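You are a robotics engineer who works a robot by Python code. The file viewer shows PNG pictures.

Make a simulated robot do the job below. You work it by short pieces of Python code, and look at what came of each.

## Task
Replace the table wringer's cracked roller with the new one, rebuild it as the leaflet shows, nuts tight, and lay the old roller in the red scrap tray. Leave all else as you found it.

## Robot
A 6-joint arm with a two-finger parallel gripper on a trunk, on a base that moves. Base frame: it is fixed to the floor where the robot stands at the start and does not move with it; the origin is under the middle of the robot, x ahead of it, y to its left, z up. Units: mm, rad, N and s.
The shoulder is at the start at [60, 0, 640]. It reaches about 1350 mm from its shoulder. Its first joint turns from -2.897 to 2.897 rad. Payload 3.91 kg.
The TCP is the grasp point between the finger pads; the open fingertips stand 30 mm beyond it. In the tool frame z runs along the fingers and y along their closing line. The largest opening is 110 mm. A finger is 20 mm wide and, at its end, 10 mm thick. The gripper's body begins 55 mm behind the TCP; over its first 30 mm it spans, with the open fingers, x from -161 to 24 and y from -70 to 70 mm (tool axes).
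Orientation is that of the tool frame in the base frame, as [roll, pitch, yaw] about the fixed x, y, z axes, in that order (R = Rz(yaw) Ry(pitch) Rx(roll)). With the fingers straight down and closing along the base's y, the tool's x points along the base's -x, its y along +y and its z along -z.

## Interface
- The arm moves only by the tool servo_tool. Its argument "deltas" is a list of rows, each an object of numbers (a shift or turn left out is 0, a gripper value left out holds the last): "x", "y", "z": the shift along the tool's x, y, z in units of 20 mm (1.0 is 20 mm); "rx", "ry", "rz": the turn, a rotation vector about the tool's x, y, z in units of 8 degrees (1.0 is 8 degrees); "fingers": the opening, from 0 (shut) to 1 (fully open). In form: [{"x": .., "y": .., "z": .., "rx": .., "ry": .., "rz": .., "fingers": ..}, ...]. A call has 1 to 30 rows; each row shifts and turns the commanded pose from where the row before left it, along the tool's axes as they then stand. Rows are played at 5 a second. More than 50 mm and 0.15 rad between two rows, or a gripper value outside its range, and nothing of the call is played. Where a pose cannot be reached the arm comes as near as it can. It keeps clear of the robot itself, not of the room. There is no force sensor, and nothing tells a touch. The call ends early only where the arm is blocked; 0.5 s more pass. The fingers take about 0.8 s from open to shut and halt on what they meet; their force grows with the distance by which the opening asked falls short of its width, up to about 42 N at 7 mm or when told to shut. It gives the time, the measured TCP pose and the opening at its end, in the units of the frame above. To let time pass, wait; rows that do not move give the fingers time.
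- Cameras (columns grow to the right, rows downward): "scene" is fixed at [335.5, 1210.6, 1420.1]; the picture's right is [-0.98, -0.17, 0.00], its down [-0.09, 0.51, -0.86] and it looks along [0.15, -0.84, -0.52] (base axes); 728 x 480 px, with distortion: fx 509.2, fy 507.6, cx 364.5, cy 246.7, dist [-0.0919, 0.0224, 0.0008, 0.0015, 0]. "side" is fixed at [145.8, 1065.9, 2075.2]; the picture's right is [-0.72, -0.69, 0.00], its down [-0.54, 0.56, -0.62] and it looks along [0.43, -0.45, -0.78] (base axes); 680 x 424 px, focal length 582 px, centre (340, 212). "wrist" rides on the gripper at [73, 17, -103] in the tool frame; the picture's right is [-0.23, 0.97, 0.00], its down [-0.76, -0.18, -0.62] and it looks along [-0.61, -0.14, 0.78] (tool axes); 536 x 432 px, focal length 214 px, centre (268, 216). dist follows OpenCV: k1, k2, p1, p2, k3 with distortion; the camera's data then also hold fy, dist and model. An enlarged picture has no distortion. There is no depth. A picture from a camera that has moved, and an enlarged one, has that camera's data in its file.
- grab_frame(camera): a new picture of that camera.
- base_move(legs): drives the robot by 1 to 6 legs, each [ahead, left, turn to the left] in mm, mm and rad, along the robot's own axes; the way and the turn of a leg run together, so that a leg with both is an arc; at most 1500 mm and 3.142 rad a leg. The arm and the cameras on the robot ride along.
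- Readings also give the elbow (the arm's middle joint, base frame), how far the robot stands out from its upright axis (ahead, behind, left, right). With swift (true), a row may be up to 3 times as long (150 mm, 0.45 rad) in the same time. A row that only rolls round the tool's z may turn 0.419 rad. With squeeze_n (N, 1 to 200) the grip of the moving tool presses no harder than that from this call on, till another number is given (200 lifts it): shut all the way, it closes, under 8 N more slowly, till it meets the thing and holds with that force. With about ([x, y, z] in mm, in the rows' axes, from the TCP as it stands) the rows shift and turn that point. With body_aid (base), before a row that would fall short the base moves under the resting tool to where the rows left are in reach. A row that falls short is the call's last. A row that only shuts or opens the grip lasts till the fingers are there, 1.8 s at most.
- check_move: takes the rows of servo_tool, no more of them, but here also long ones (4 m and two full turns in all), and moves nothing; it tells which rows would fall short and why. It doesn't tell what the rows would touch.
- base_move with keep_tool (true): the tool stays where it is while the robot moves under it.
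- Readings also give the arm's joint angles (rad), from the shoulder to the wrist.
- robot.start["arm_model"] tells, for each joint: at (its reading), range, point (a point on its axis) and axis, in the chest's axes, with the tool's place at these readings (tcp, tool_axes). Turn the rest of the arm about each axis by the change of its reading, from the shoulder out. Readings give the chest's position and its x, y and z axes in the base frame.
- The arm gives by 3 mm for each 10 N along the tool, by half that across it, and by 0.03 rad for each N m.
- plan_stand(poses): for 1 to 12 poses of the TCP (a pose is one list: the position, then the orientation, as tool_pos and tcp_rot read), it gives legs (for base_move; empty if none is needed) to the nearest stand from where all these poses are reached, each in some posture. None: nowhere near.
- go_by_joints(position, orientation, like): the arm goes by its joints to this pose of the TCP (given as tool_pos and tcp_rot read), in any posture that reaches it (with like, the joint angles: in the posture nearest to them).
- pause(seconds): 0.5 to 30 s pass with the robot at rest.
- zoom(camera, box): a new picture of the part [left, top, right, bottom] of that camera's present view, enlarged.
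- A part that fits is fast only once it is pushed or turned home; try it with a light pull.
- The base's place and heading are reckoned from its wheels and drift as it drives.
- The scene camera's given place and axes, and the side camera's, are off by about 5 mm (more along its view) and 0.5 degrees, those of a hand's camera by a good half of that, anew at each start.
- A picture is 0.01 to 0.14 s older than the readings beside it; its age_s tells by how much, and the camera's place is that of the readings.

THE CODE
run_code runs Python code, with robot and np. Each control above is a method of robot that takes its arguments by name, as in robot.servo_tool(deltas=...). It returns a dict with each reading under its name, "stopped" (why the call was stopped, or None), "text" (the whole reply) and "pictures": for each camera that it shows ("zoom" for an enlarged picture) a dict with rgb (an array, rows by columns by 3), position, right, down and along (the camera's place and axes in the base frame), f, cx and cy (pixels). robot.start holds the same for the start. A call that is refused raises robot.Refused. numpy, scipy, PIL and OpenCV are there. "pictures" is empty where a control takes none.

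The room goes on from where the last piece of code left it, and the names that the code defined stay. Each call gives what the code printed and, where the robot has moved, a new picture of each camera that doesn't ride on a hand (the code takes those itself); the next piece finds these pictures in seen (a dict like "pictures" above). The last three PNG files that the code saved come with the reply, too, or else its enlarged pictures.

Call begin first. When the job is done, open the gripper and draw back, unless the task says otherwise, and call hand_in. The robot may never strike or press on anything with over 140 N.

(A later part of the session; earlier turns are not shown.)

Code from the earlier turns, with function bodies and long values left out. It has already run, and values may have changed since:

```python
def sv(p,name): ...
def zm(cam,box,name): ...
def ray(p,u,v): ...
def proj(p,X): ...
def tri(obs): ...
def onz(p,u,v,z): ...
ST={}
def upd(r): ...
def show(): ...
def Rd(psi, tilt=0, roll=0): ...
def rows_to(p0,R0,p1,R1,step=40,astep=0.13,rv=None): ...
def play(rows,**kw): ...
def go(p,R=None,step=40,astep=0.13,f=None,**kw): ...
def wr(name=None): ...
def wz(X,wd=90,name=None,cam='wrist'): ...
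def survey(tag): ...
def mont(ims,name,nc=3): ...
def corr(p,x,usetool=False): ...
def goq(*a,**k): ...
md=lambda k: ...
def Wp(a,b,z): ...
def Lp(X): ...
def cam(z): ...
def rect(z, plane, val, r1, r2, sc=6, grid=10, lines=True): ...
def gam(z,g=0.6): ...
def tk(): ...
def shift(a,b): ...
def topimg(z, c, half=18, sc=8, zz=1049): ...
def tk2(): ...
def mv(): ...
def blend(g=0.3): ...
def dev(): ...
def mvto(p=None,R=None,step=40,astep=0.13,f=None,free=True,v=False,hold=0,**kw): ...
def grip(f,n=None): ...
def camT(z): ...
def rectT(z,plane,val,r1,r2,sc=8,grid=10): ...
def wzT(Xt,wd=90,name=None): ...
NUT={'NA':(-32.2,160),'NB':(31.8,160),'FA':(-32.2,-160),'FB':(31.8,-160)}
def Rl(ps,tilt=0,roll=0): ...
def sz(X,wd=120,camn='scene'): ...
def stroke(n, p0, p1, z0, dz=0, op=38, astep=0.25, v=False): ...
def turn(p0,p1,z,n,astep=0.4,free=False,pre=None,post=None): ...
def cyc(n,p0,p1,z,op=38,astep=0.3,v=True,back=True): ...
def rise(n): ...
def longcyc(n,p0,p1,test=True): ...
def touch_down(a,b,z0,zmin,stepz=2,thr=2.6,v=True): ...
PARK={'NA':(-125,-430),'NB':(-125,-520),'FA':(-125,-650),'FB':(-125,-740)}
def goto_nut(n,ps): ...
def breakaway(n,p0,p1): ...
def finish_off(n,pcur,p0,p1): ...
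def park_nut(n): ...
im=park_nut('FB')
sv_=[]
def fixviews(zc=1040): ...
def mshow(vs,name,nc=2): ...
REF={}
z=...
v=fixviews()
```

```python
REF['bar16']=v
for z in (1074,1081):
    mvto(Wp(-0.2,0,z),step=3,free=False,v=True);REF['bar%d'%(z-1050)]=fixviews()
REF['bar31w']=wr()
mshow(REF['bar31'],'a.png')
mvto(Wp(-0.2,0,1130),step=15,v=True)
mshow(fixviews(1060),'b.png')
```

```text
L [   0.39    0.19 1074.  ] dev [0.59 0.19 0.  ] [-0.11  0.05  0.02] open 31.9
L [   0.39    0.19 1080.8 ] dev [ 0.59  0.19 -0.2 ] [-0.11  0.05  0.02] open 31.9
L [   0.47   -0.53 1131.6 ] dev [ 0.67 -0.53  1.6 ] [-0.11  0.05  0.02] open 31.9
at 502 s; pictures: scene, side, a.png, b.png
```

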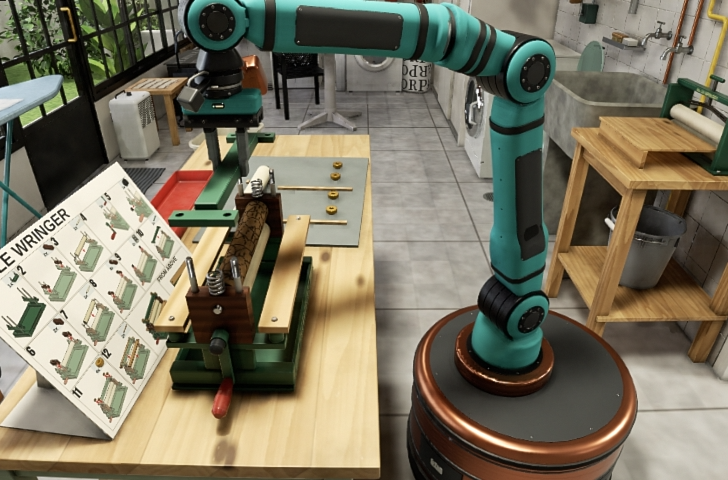

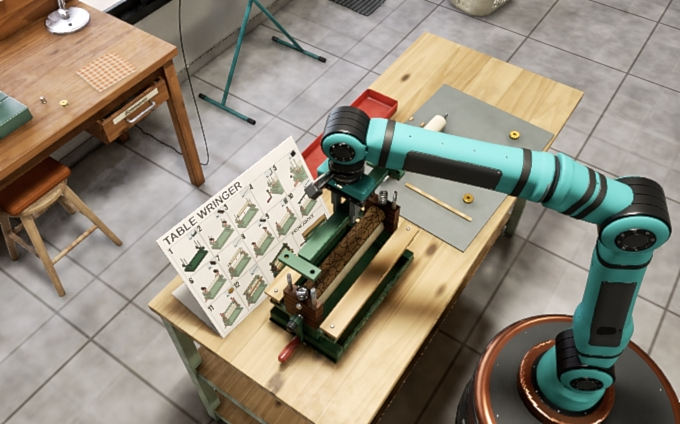

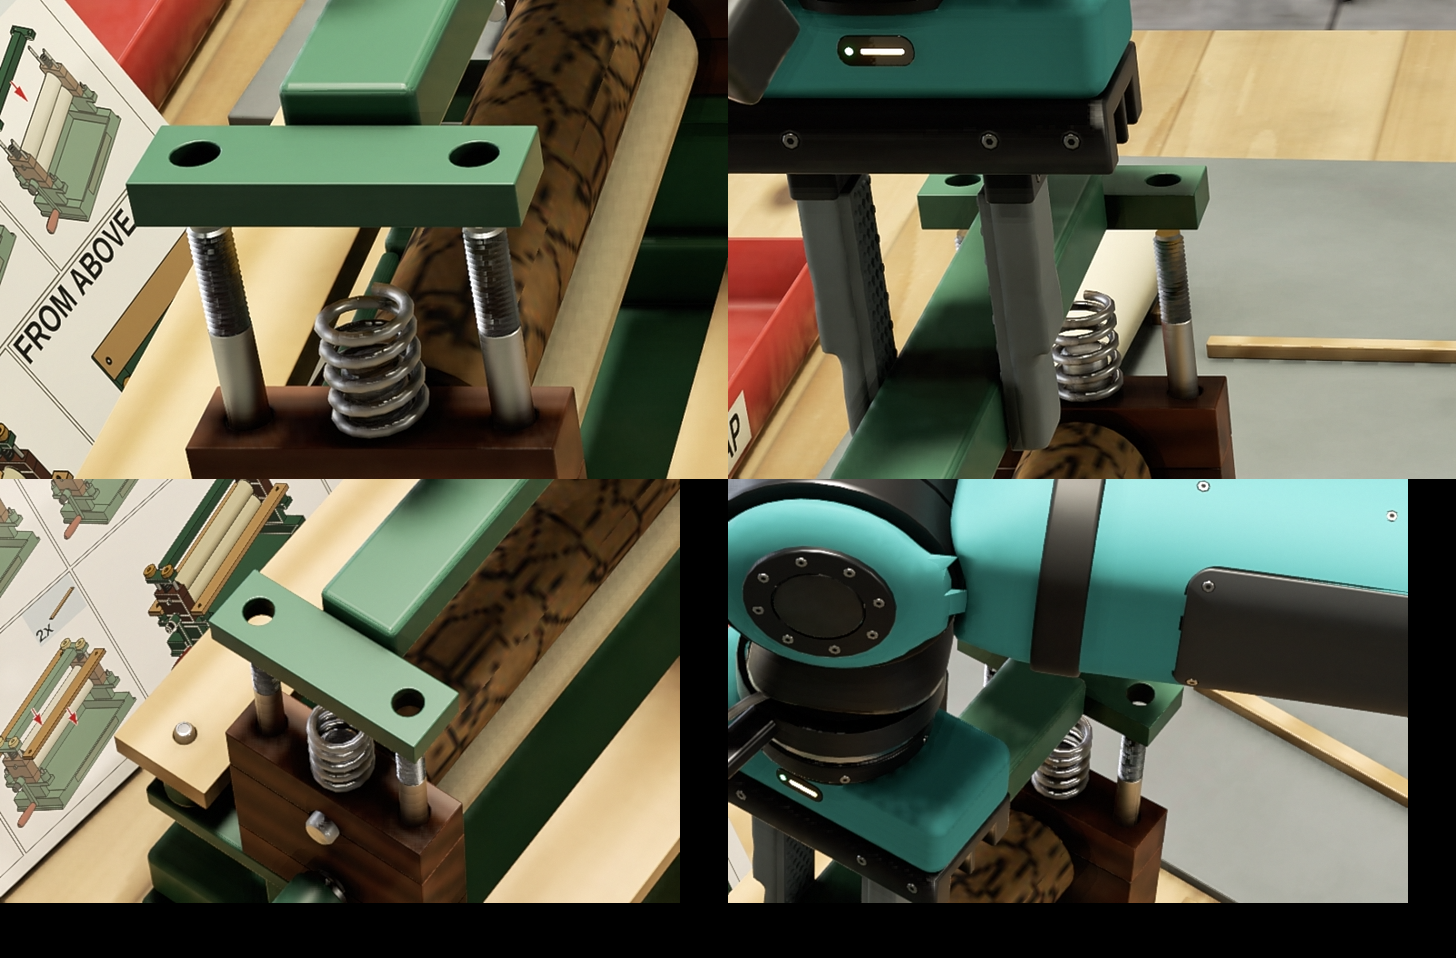

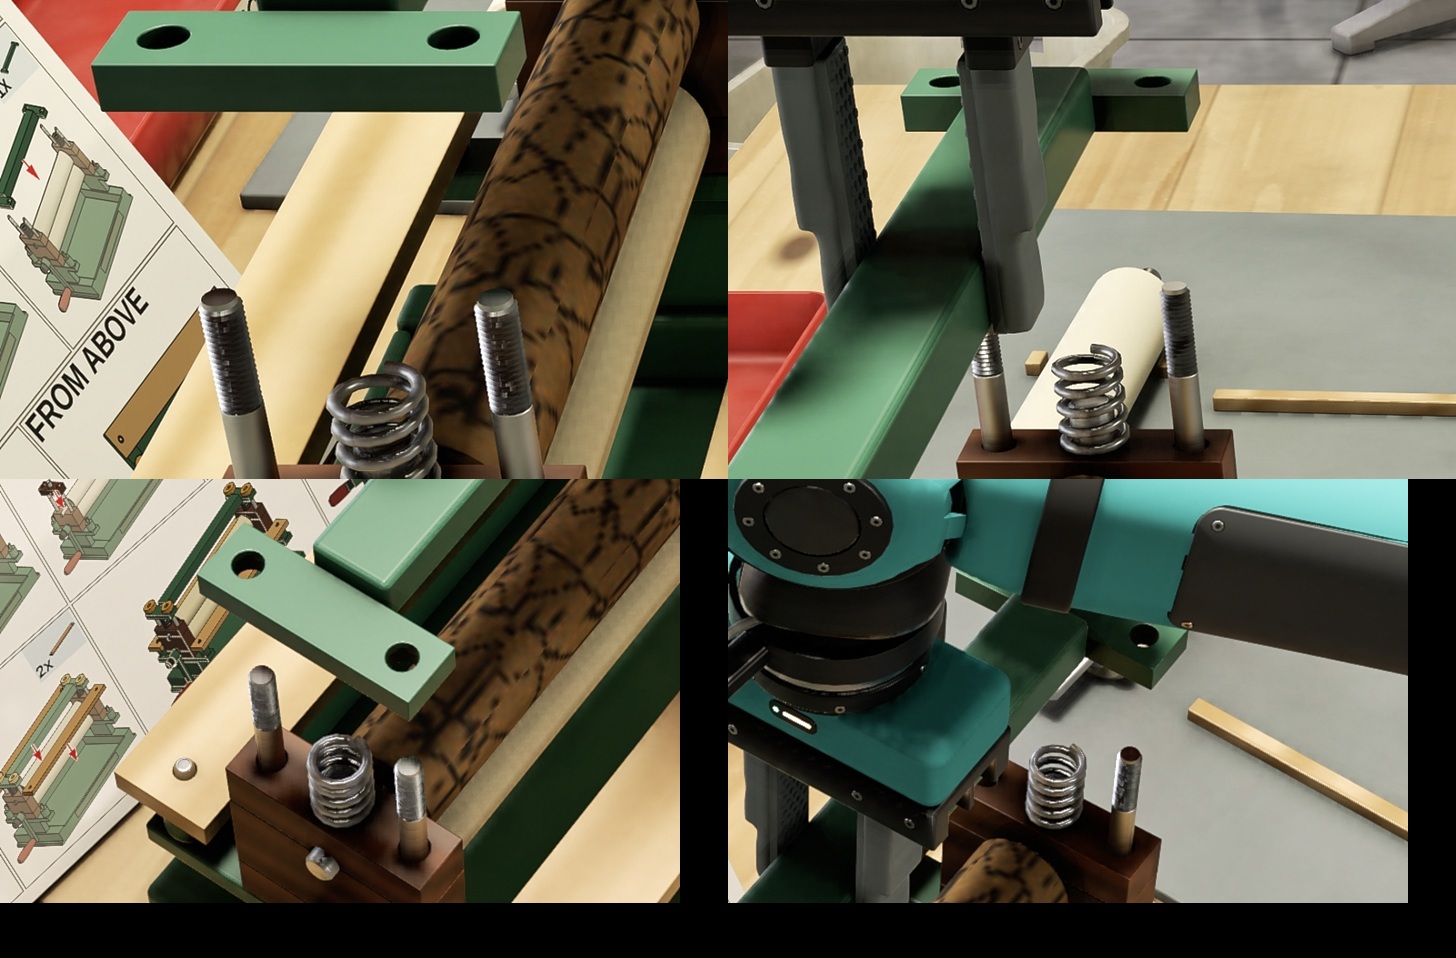

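```python
BARP=(-30,-478)
mvto(Wp(*BARP,1130),step=25,v=True)
mvto(Wp(*BARP,880),step=25,v=True)
mvto(Wp(*BARP,852),step=8,v=True)
zc=touch_down(*BARP,850,830);print(zc)
mont([sz(Wp(-30,-478,830),200,'side')['rgb'],wr()['rgb']],'a.png',2)
```

```text
L [ -30.03 -478.12 1128.1 ] dev [-0.03 -0.12 -1.9 ] [-0.02  0.04  0.01] open 31.9
L [ -29.77 -480.29  880.7 ] dev [ 0.23 -2.29  0.7 ] [-0.02  0.03  0.01] open 31.9
L [ -30.39 -477.25  851.5 ] dev [-0.39  0.75 -0.5 ] [-0.01  0.02  0.01] open 31.9
z 848 dev [ 1.21 -0.63 -1.7 ] [-0.01  0.01  0.  ]
z 846 dev [-0.03 -0.73  0.2 ] [-0.01  0.01  0.  ]
z 844 dev [-0.37 -0.37  2.  ] [-0.01  0.01  0.  ]
z 842 dev [-0.34 -0.17  4.  ] [-0.07  0.01  0.  ]
z 840 dev [-0.23 -0.09  4.2 ] [-0.01  0.01  0.  ]
844.2
at 515 s; pictures: scene, side, a.png
```

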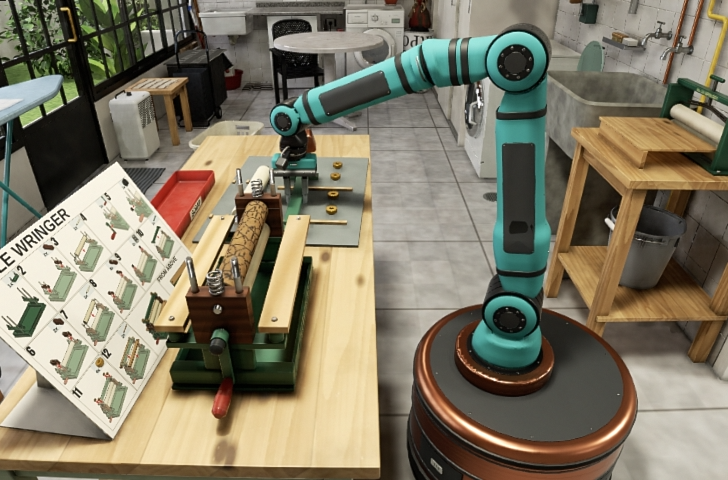

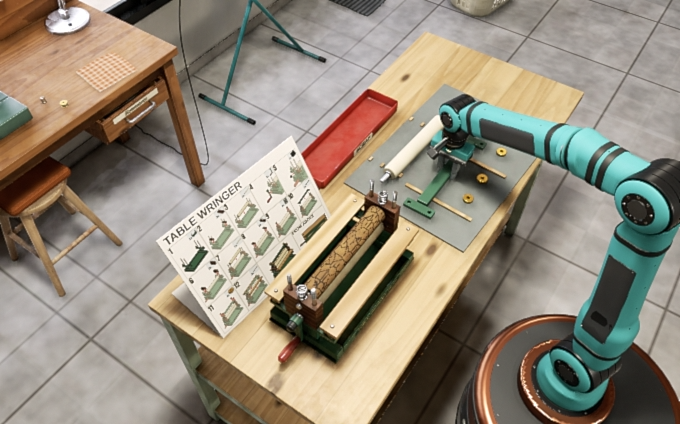

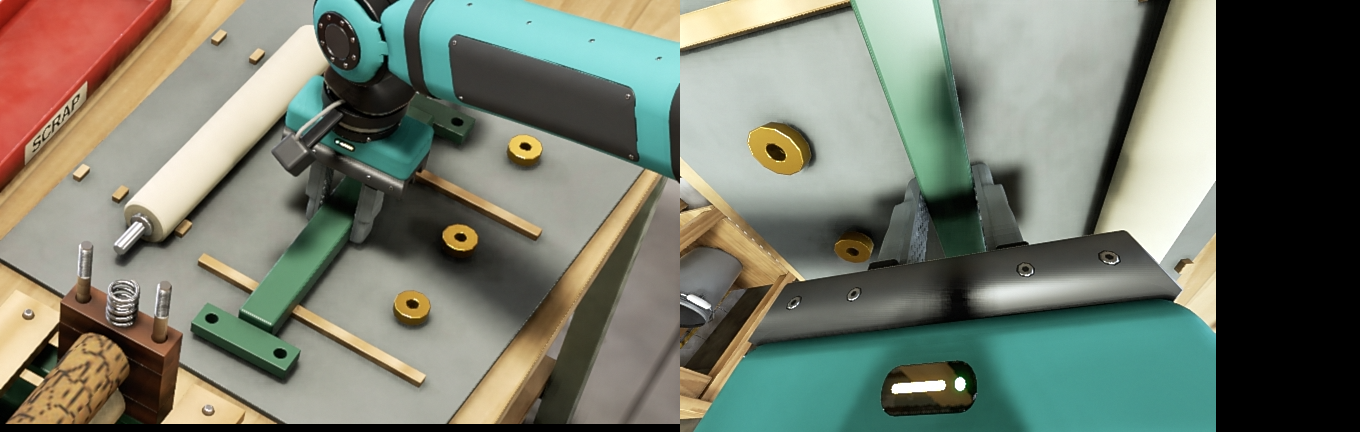

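```python
mvto(Wp(*BARP,843.5),free=False);grip(46)
REF['barpark']=(ST['p'].copy(),ST['R'].copy(),sz(Wp(-30,-478,830),200,'side'))
mvto(Wp(*BARP,890),step=15)
mvto(Wp(*BARP,1110),step=48)
mvto(Wp(0,160,1110),Rl(0),f=38,step=45)
mvto(Wp(0,160,1080),v=True)
z1=wz(Wp(0,160,1010),110)
mvto(Wp(0,160,1045),step=15,v=True)
z2=wz(Wp(0,160,1010),110)
mont([rect(gam(z1),'z',1019,(-30,30),(130,190),sc=8),rect(gam(z2),'z',1019,(-30,30),(130,190),sc=8),z2['rgb']],'a.png',3)
```

```text
L [  -2.81  160.68 1078.9 ] dev [-2.81  0.68 -1.1 ] [ 0.06 -0.08  0.22] open 37.8
L [   0.    159.92 1043.1 ] dev [ 0.   -0.08 -1.9 ] [ 0.04 -0.06  0.15] open 37.8
at 525 s; pictures: scene, side, a.png
```

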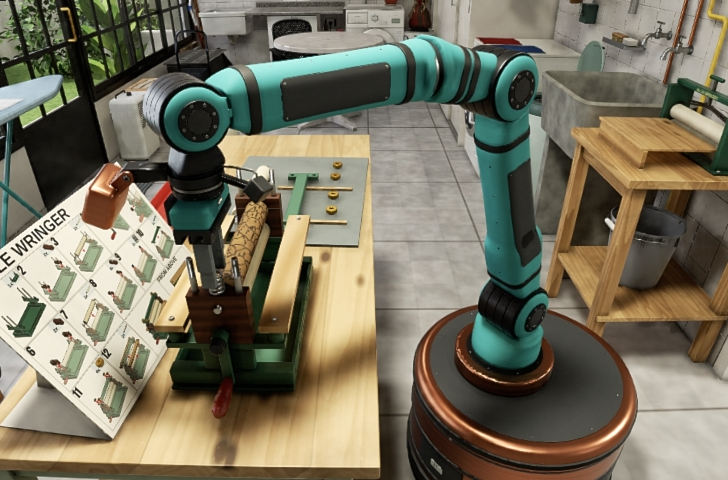

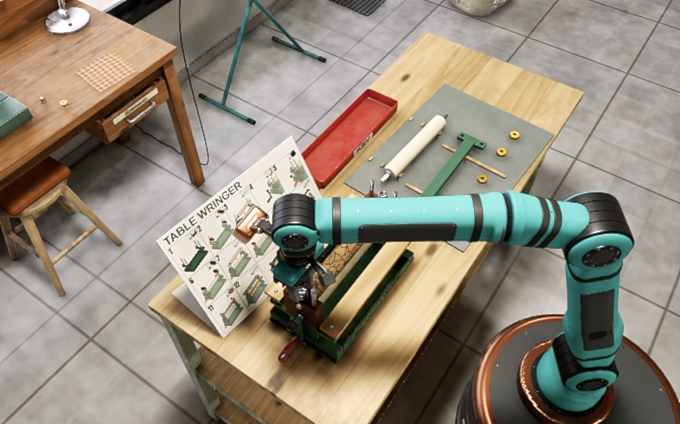

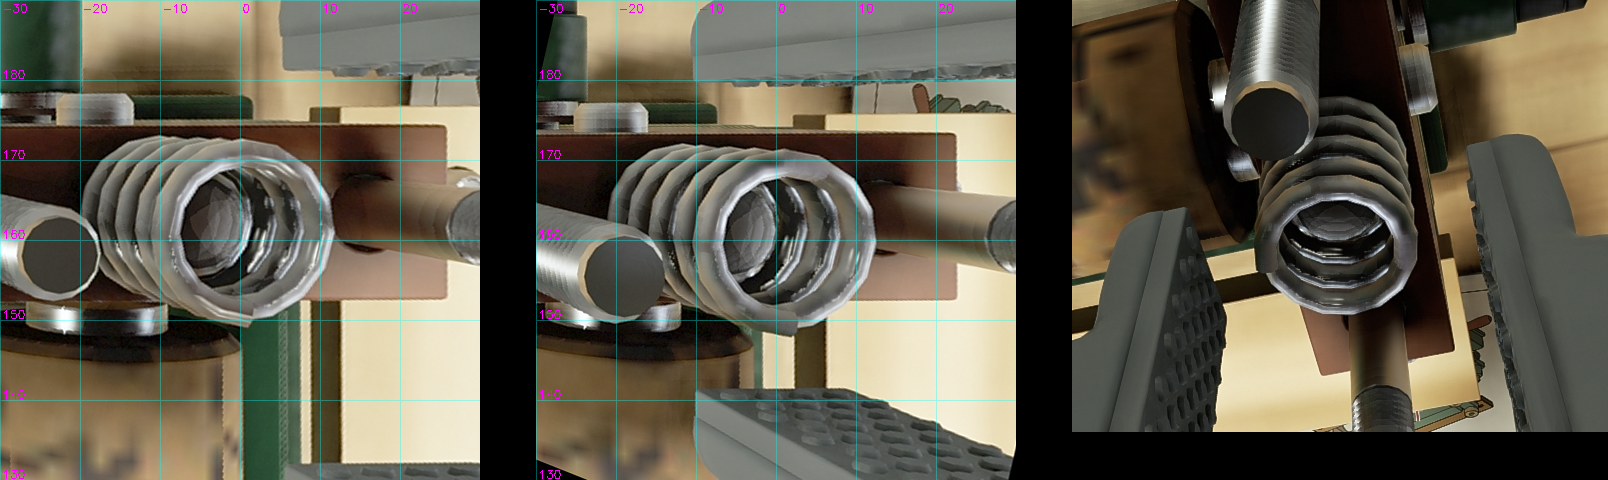

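```python
mvto(Wp(0,160,1022),step=12,v=True);mvto(Wp(0,160,1022),v=True)
print(grip(0,20),dev())
REF['sprN']=(wzT([0,0,15],100),sz(Wp(0,160,1010)))
mvto(Wp(0,160,1030),step=4,free=False,v=True)
mvto(Wp(0,160,1046),step=6,free=False,v=True)
REF['sprN24']=(wzT([0,0,15],100),sz(Wp(0,160,1010)))
mvto(Wp(0,160,1110),step=20,v=True)
z=wzT([0,0,15],100)
mont([REF['sprN'][0]['rgb'],REF['sprN24'][0]['rgb'],z['rgb'],sz(Wp(0,160,1010))['rgb']],'a.png',2)
```

```text
L [  -1.25  160.93 1021.5 ] dev [-1.25  0.93 -0.5 ] [0.03 0.02 0.11] open 37.8
L [   1.04  159.45 1022.5 ] dev [ 1.04 -0.55  0.5 ] [0.02 0.01 0.08] open 37.8
22.5 (array([ 0.81, -0.5 ,  0.35]), array([-0.11,  0.29, -0.  ]))
L [   0.49  159.84 1030.8 ] dev [ 0.49 -0.16  0.8 ] [-0.23  0.29 -0.  ] open 22.5
L [  -0.6   159.31 1045.1 ] dev [-0.6  -0.69 -0.9 ] [-0.23  0.29 -0.  ] open 22.5
L [   1.35  160.72 1111.7 ] dev [1.35 0.72 1.7 ] [-0.23  0.29 -0.  ] open 22.5
at 531 s; pictures: scene, side, a.png
```

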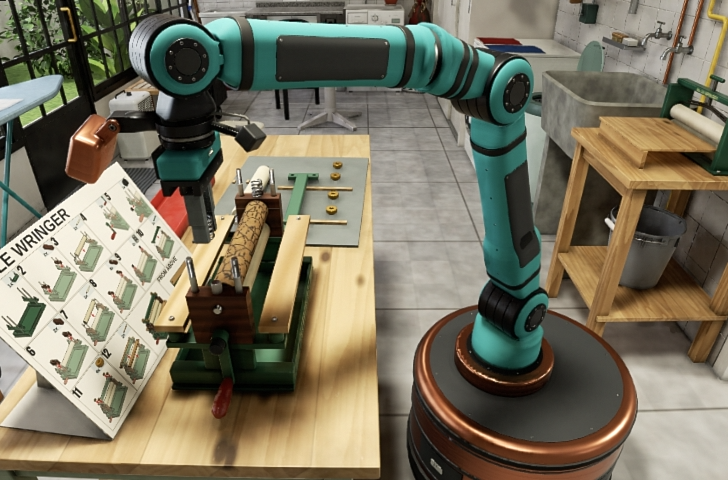

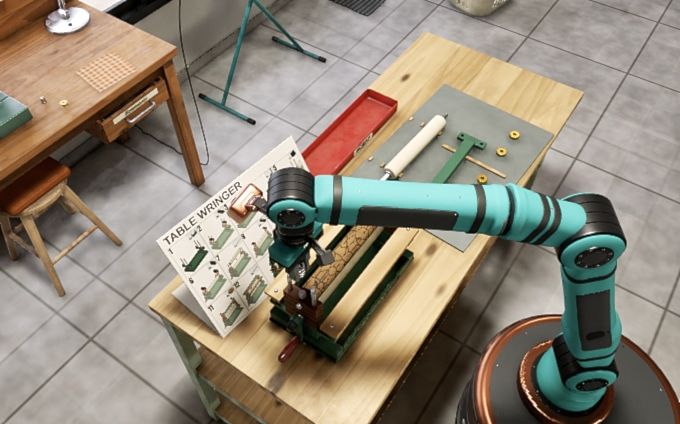

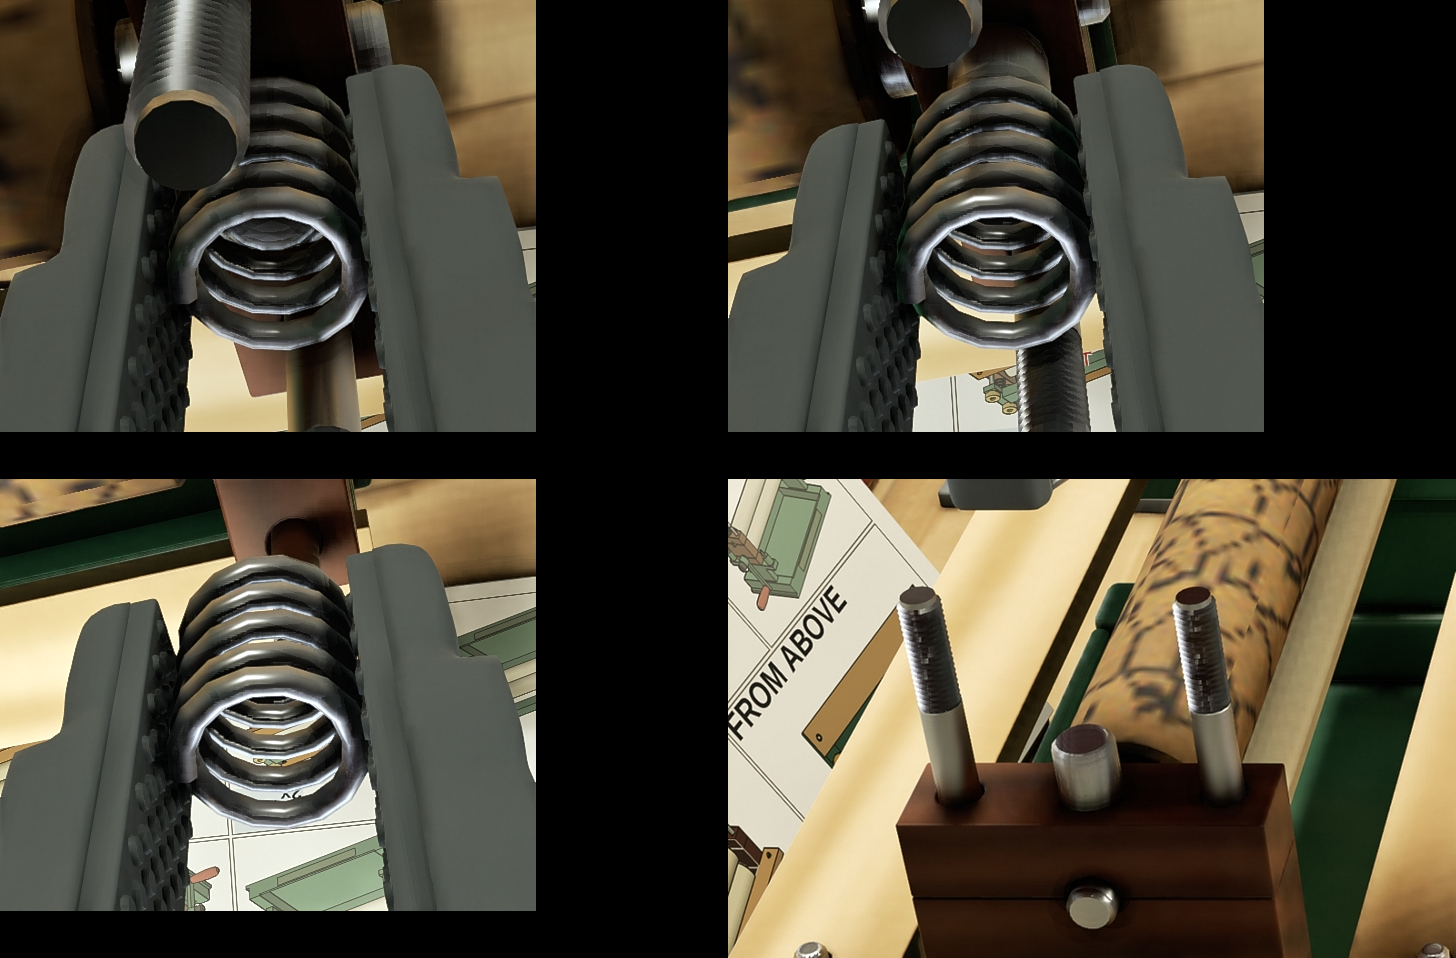

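```python
PARK.update({'sN':(-55,-720),'sF':(-55,-795),'bN':(55,-745),'bF':(55,-805)})
def park_spring(n):
    a,b=PARK[n]
    mvto(Wp(a,b,1110),step=45)
    mvto(Wp(a,b,880),step=40)
    mvto(Wp(a,b,851),step=10)
    zc=touch_down(a,b,849,834,thr=2.2,v=True);print('contact',zc);assert zc
    mvto(Wp(a,b,zc-0.5),free=False);grip(38)
    mvto(Wp(a,b,890),step=12);zp=wzT([0,0,55],100)
    mvto(Wp(a,b,1110),step=48)
    return rect(gam(zp),'z',840,(a-30,a+30),(b-30,b+30),sc=8)
im=park_spring('sN')
mvto(Wp(0,-160,1110),Rl(0),f=38,step=45)
mvto(Wp(0,-160,1080),v=True)
mvto(Wp(0,-160,1045),step=15,v=True)
z2=wz(Wp(0,-160,1010),110)
mont([im,rect(gam(z2),'z',1019,(-30,30),(-190,-130),sc=8),z2['rgb']],'a.png',3)
```

```text
z 847 dev [-0.81  0.28  0.8 ] [ 0.03  0.07 -0.  ]
z 845 dev [-1.91 -0.85  0.4 ] [-0.04  0.07 -0.  ]
z 843 dev [-0.69  1.68  1.  ] [ 0.03  0.07 -0.  ]
z 841 dev [-0.48 -0.18 -0.3 ] [ 0.03  0.07 -0.  ]
z 839 dev [-0.68 -0.14  1.3 ] [-0.03 -0.04 -0.  ]
z 837 dev [-0.78 -0.13  3.3 ] [ 0.03 -0.1   0.06]
contact 840.3
L [   2.46 -162.24 1078.6 ] dev [ 2.46 -2.24 -1.4 ] [-0.3   0.07 -0.1 ] open 37.5
L [   0.38 -161.3  1046.1 ] dev [ 0.38 -1.3   1.1 ] [-0.21 -0.06 -0.07] open 37.5
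at 551 s; pictures: scene, side, a.png
```

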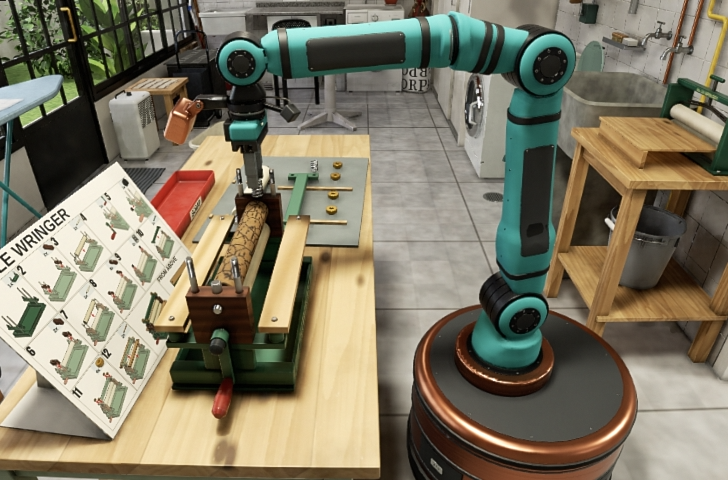

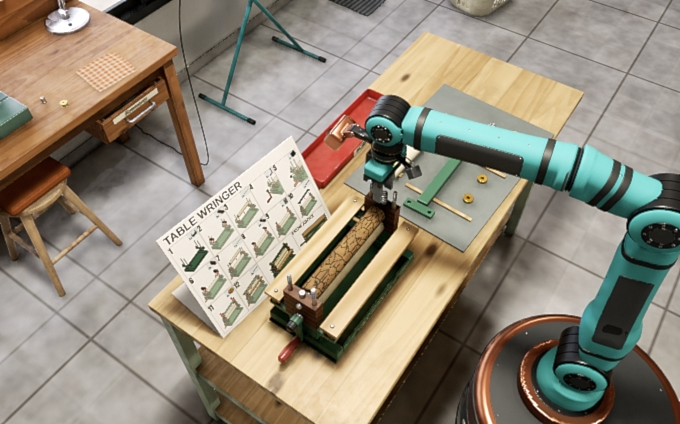

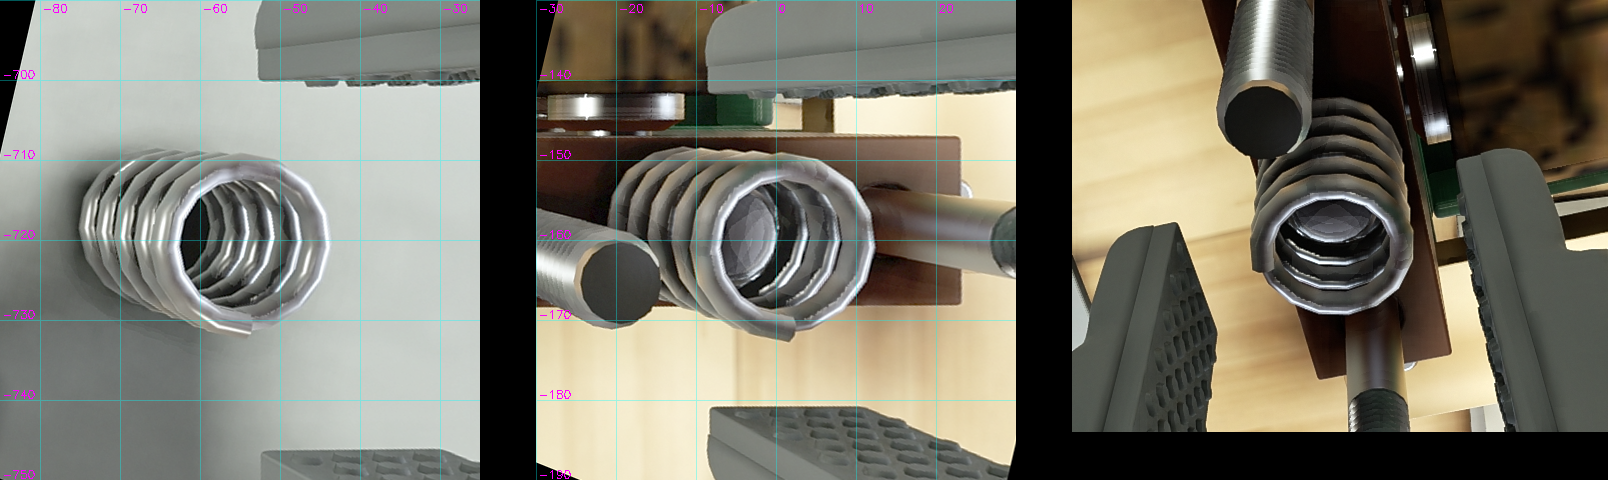

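```python
mvto(Wp(0,-160,1022),step=12,v=True);mvto(Wp(0,-160,1022),v=True)
print(grip(0,25),dev())
REF['sprF']=(wzT([0,0,15],100),sz(Wp(0,-160,1010)))
mvto(Wp(0,-160,1030),step=4,free=False,v=True)
mvto(Wp(0,-160,1046),step=6,free=False,v=True)
REF['sprF24']=(wzT([0,0,15],100),sz(Wp(0,-160,1010)))
mvto(Wp(0,-160,1110),step=20,v=True)
z=wzT([0,0,15],100)
assert ST['o']>20
im=park_spring('sF')
mont([REF['sprF'][0]['rgb'],z['rgb'],im],'a.png',3)
```

```text
L [   0.39 -158.16 1022.9 ] dev [0.39 1.84 0.9 ] [-0.15 -0.04 -0.05] open 37.5
L [   0.6  -158.09 1022.4 ] dev [0.6  1.91 0.4 ] [-0.1  -0.03 -0.03] open 37.5
22.6 (array([-0.15,  0.92,  0.78]), array([ 0.04, -0.37, -0.14]))
L [  -0.05 -160.82 1030.6 ] dev [-0.05 -0.82  0.6 ] [ 0.04 -0.37 -0.14] open 22.6
L [  -0.4  -159.86 1047.1 ] dev [-0.4   0.14  1.1 ] [-0.02 -0.37 -0.14] open 22.6
L [  -2.27 -158.94 1109.6 ] dev [-2.27  1.06 -0.4 ] [-0.02 -0.37 -0.14] open 22.6
z 847 dev [-0.74  0.91 -0.6 ] [ 0.11 -0.   -0.  ]
z 845 dev [0.49 0.4  0.6 ] [ 0.11 -0.   -0.  ]
z 843 dev [-0.13  0.91 -0.4 ] [ 0.11 -0.   -0.  ]
z 841 dev [-0.04  0.9   1.3 ] [ 0.11 -0.   -0.  ]
z 839 dev [-0.02  0.99  3.3 ] [ 0.05 -0.   -0.01]
contact 842.3
at 571 s; pictures: scene, side, a.png
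```

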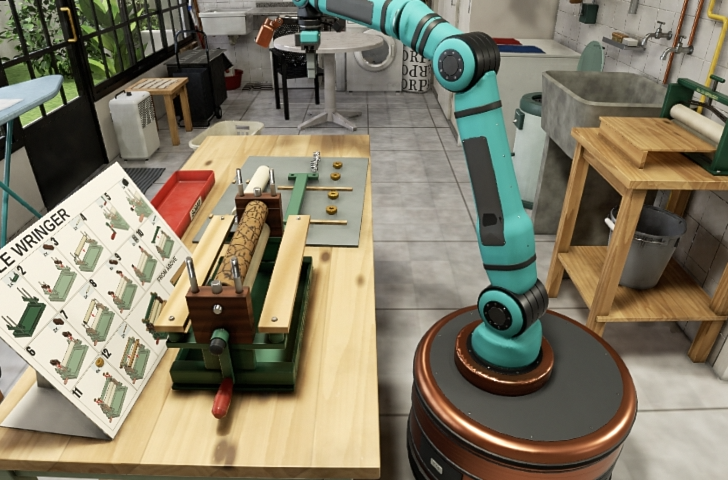

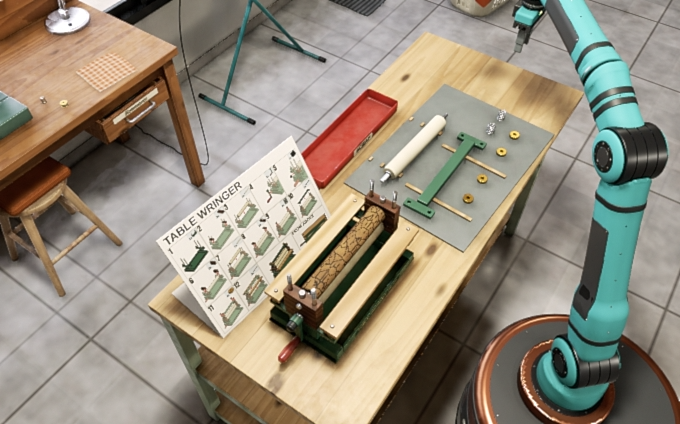

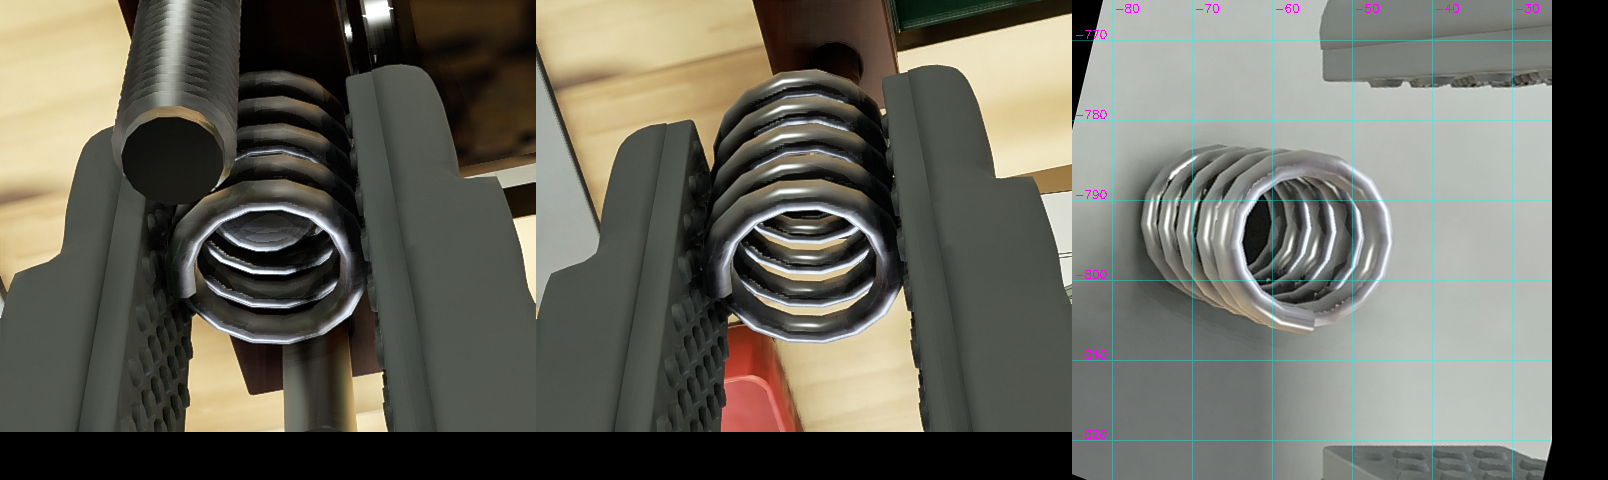

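```python
mvto(Wp(0,0,1120),Rl(-90),f=102,step=45)
mvto(Wp(-0.2,160,1100),v=True)
mvto(Wp(-0.2,160,1045),step=20,v=True)
z1=wz(Wp(0,160,990),200)
mvto(Wp(-0.2,160,1012),step=12,v=True)
mvto(Wp(-0.2,160,1004),step=4,v=True)
mvto(Wp(-0.2,160,1000),step=4,v=True)
z2=wz(Wp(0,160,990),260)
mont([rect(gam(z1),'z',988.5,(-60,60),(130,190),sc=6),rect(gam(z2),'z',988.5,(-60,60),(130,190),sc=6),z2['rgb'],sz(Wp(0,160,1015),150)['rgb']],'a.png',2)
```

```text
L [  -1.    159.37 1100.  ] dev [-0.8  -0.63  0.  ] [-0.07  0.02 -0.12] open 102.2
L [  -0.98  161.4  1046.1 ] dev [-0.78  1.4   1.1 ] [ 0.06  0.02 -0.08] open 102.2
L [   0.15  160.81 1011.8 ] dev [ 0.35  0.81 -0.2 ] [ 0.04  0.01 -0.06] open 102.2
L [  -1.35  159.73 1003.9 ] dev [-1.15 -0.27 -0.1 ] [ 0.03  0.01 -0.04] open 102.2
L [  -0.86  160.87 1000.5 ] dev [-0.66  0.87  0.5 ] [ 0.02  0.01 -0.03] open 102.2
at 581 s; pictures: scene, side, a.png
```

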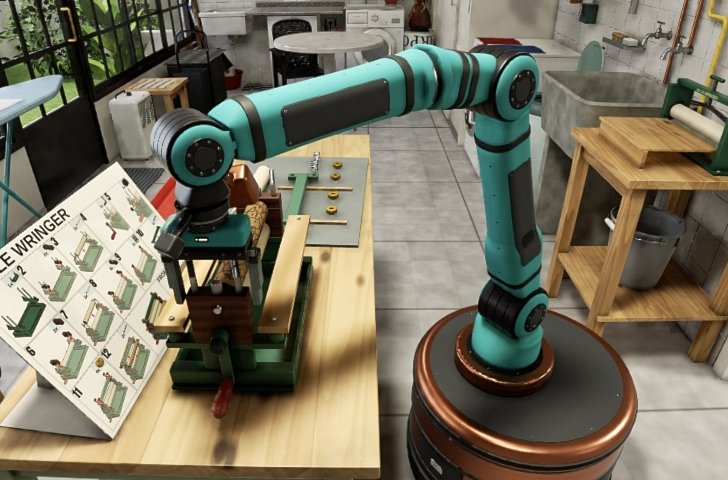

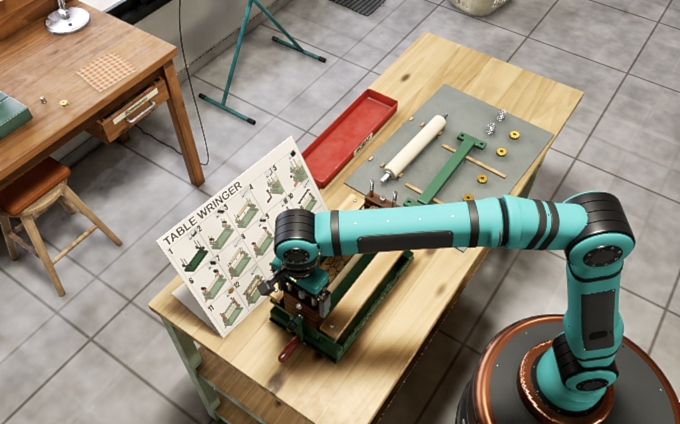

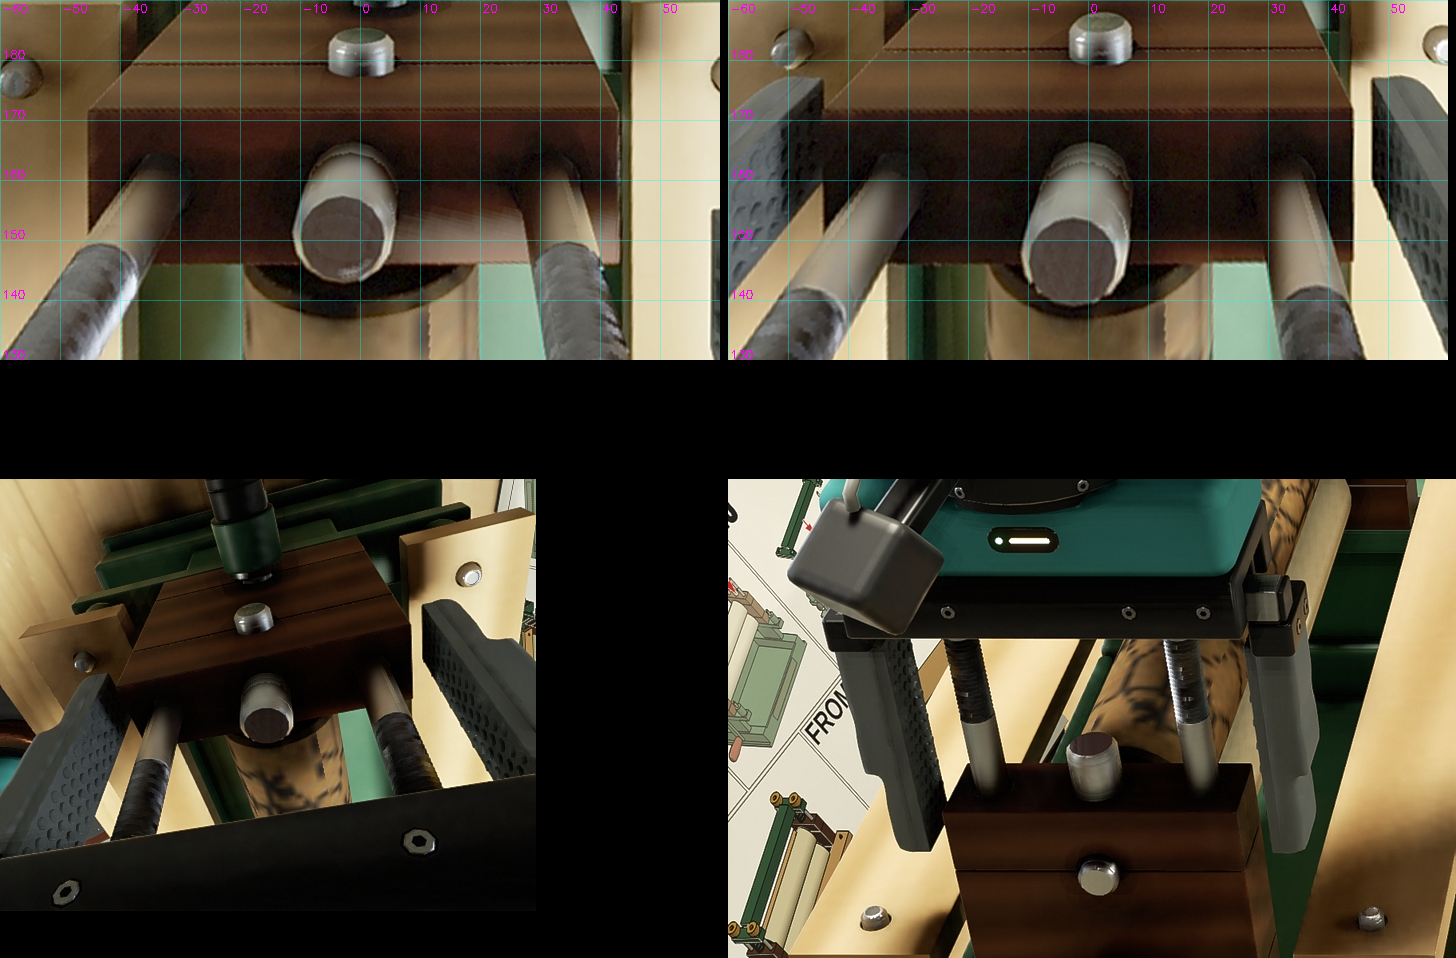

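```python
def bviews(b):
    return [wzT([0,0,25],230),sz(Wp(0,b,1050)),sz(Wp(0,b,1050),114,'side')]
def lift_block(b,tag):
    print(grip(0,200),dev())
    REF[tag+'0']=bviews(b)
    for z in (1004,1010,1022,1040,1060,1074):
        d=mvto(Wp(-0.2,b,z),step=6,free=False,v=True)
        assert d[0][2]>-5.5
    REF[tag+'74']=bviews(b)
    mvto(Wp(-0.2,b,1086),step=4,free=False,v=True)
    REF[tag+'86']=bviews(b)
    mvto(Wp(-0.2,b,1125),step=15,v=True)
    mshow(REF[tag+'74']+REF[tag+'86'],'a.png',3)
lift_block(160,'bN')
```

```text
87.2 (array([ 0.19, -1.02, -0.05]), array([-0.1 ,  0.12, -0.02]))
L [  -0.36  159.57 1002.4 ] dev [-0.16 -0.43 -1.6 ] [-0.04  0.12  0.1 ] open 87.2
L [   0.35  160.17 1008.5 ] dev [ 0.55  0.17 -1.5 ] [0.02 0.06 0.1 ] open 87.2
L [   0.13  160.1  1020.8 ] dev [ 0.33  0.1  -1.2 ] [0.02 0.06 0.1 ] open 87.2
L [   0.45  158.33 1039.4 ] dev [ 0.65 -1.67 -0.6 ] [0.02 0.06 0.1 ] open 87.2
L [   0.8   157.97 1059.4 ] dev [ 1.   -2.03 -0.6 ] [0.13 0.06 0.1 ] open 87.2
L [   0.25  158.97 1075.  ] dev [ 0.45 -1.03  1.  ] [-0.04  0.12  0.1 ] open 87.2
L [  -0.21  160.46 1086.5 ] dev [-0.01  0.46  0.5 ] [-0.1   0.12 -0.02] open 87.2
L [  -0.16  159.54 1126.6 ] dev [ 0.04 -0.46  1.6 ] [-0.1   0.12 -0.02] open 87.2
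at 590 s; pictures: scene, side
```

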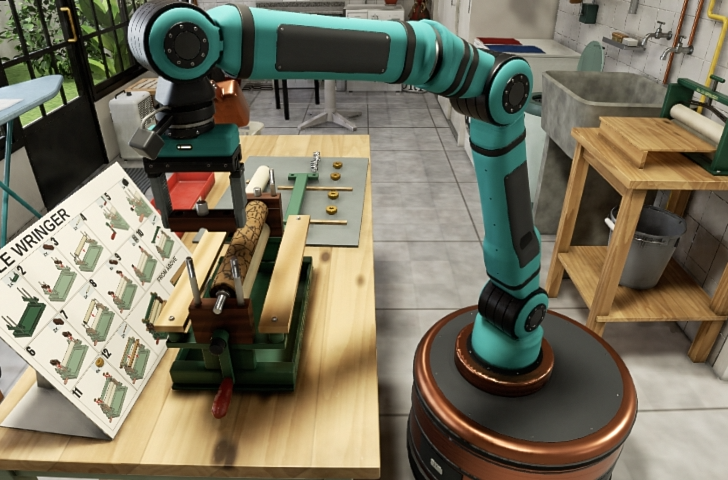

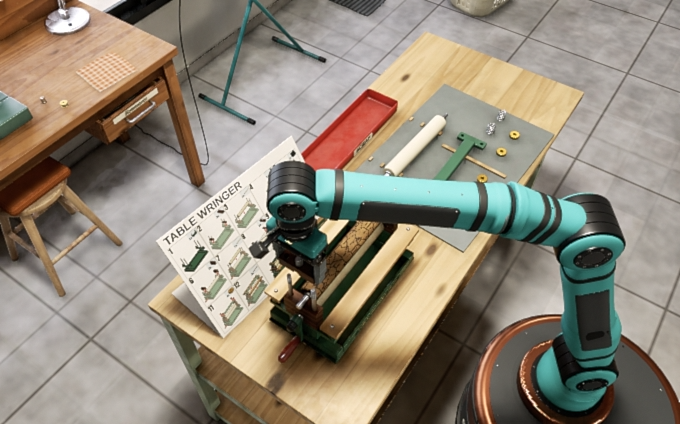

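View /workdir/runs/start0/a.png

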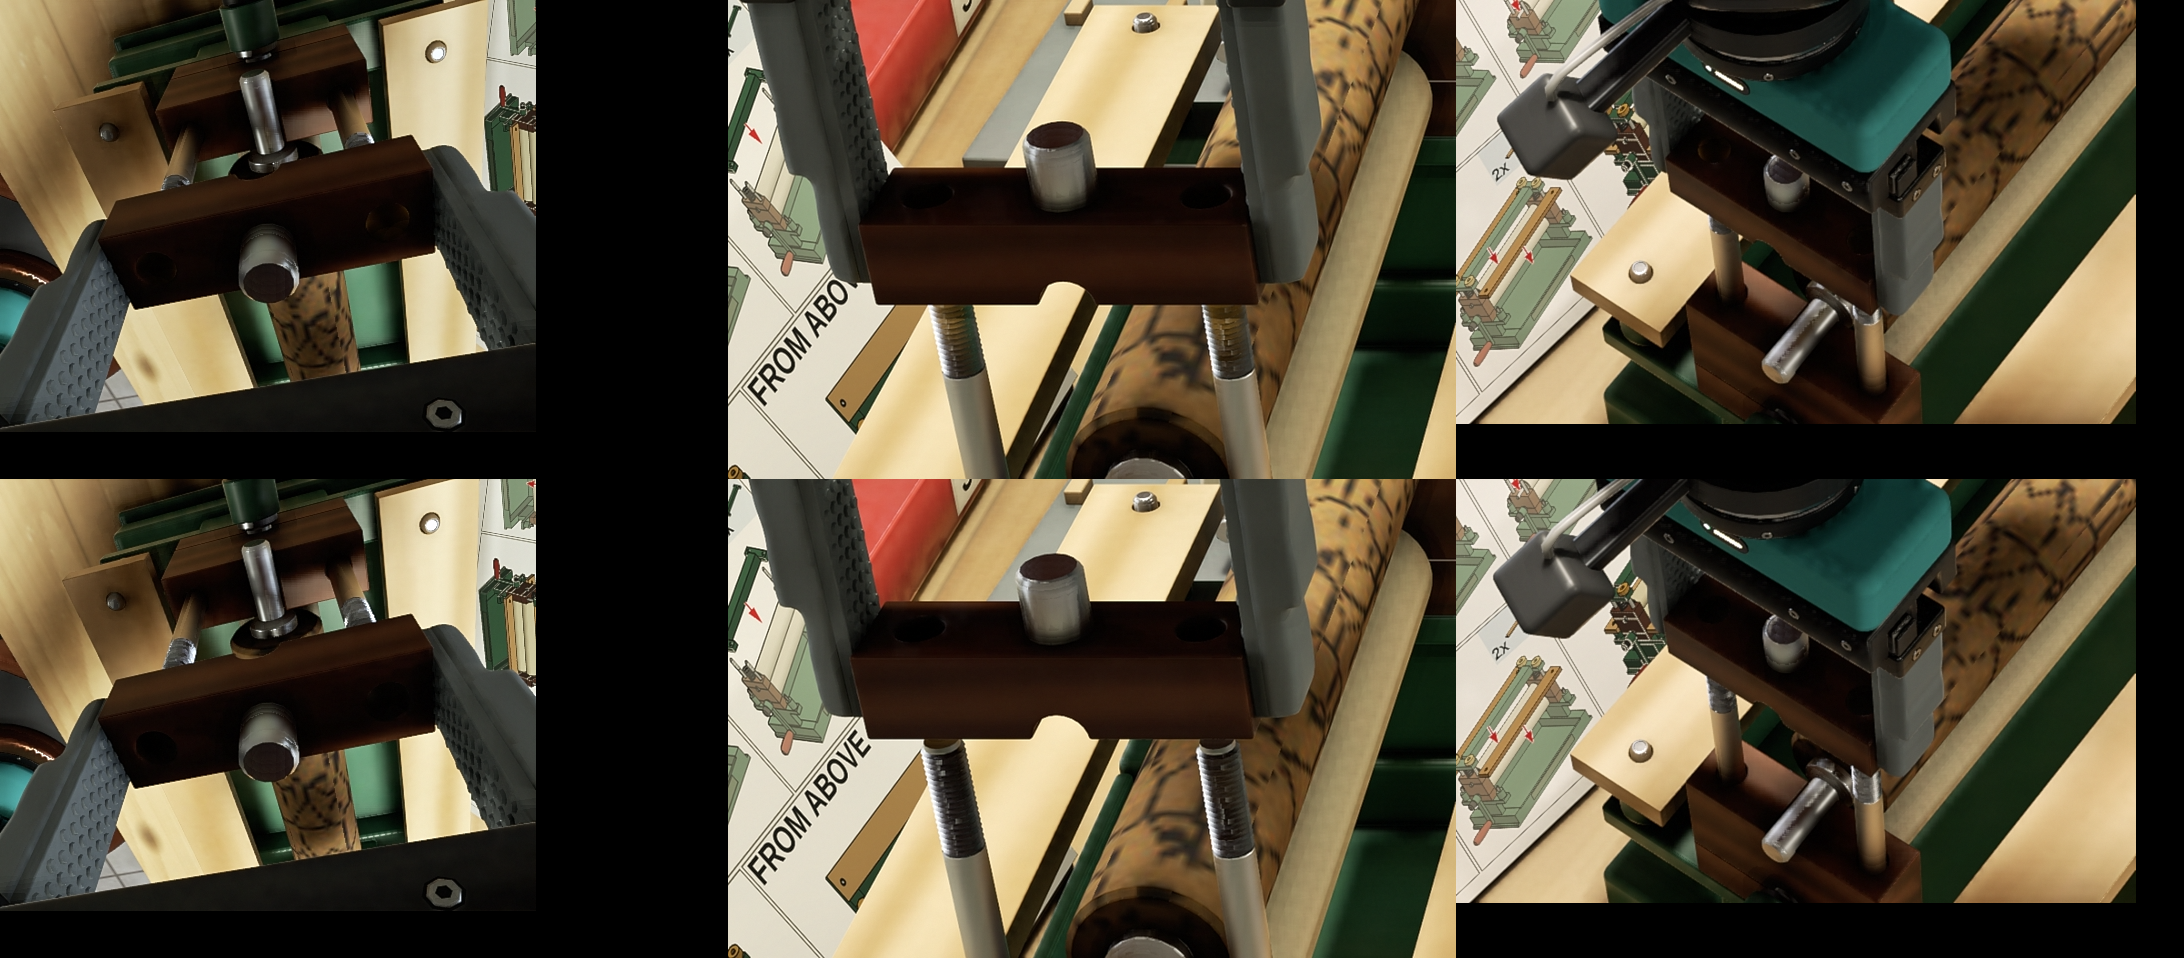

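```python
def park_block(n):
    a,b=PARK[n]
    mvto(Wp(a,b,1125),step=40)
    mvto(Wp(a,b,885),step=35)
    mvto(Wp(a,b,851),step=10)
    zc=touch_down(a,b,849,834,thr=2.4,v=False);print('contact',zc);assert zc
    mvto(Wp(a,b,zc-0.5),free=False);grip(102)
    REF[n+'park']=wzT([0,0,25],230)
    mvto(Wp(a,b,890),step=12);zp=wzT([0,0,55],200)
    mvto(Wp(a,b,1120),step=48)
    return rect(gam(zp),'z',832.5,(a-60,a+60),(b-30,b+30),sc=6)
im=park_block('bN')
mvto(Wp(-0.2,-160,1120),step=45)
mvto(Wp(-0.2,-160,1045),step=20,v=True)
mvto(Wp(-0.2,-160,1012),step=12,v=True)
mvto(Wp(-0.2,-160,1004),step=4,v=True)
mvto(Wp(-0.2,-160,1000),step=4,v=True)
z2=wz(Wp(0,-160,990),260)
mont([im,rect(gam(z2),'z',989.5,(-60,60),(-190,-130),sc=6),z2['rgb'],sz(Wp(0,-160,1015),150)['rgb']],'a.png',2)
```

```text
contact 841.6
L [  -1.48 -159.68 1045.4 ] dev [-1.28  0.32  0.4 ] [-0.06 -0.03  0.01] open 101.8
L [  -0.76 -159.59 1012.8 ] dev [-0.56  0.41  0.8 ] [-0.04 -0.02  0.01] open 101.8
L [  -0.83 -159.38 1005.2 ] dev [-0.63  0.62  1.2 ] [-0.03 -0.01  0.  ] open 101.8
L [   0.84 -160.36 1000.1 ] dev [ 1.04 -0.36  0.1 ] [-0.02 -0.01  0.  ] open 101.8
at 616 s; pictures: scene, side, a.png
```

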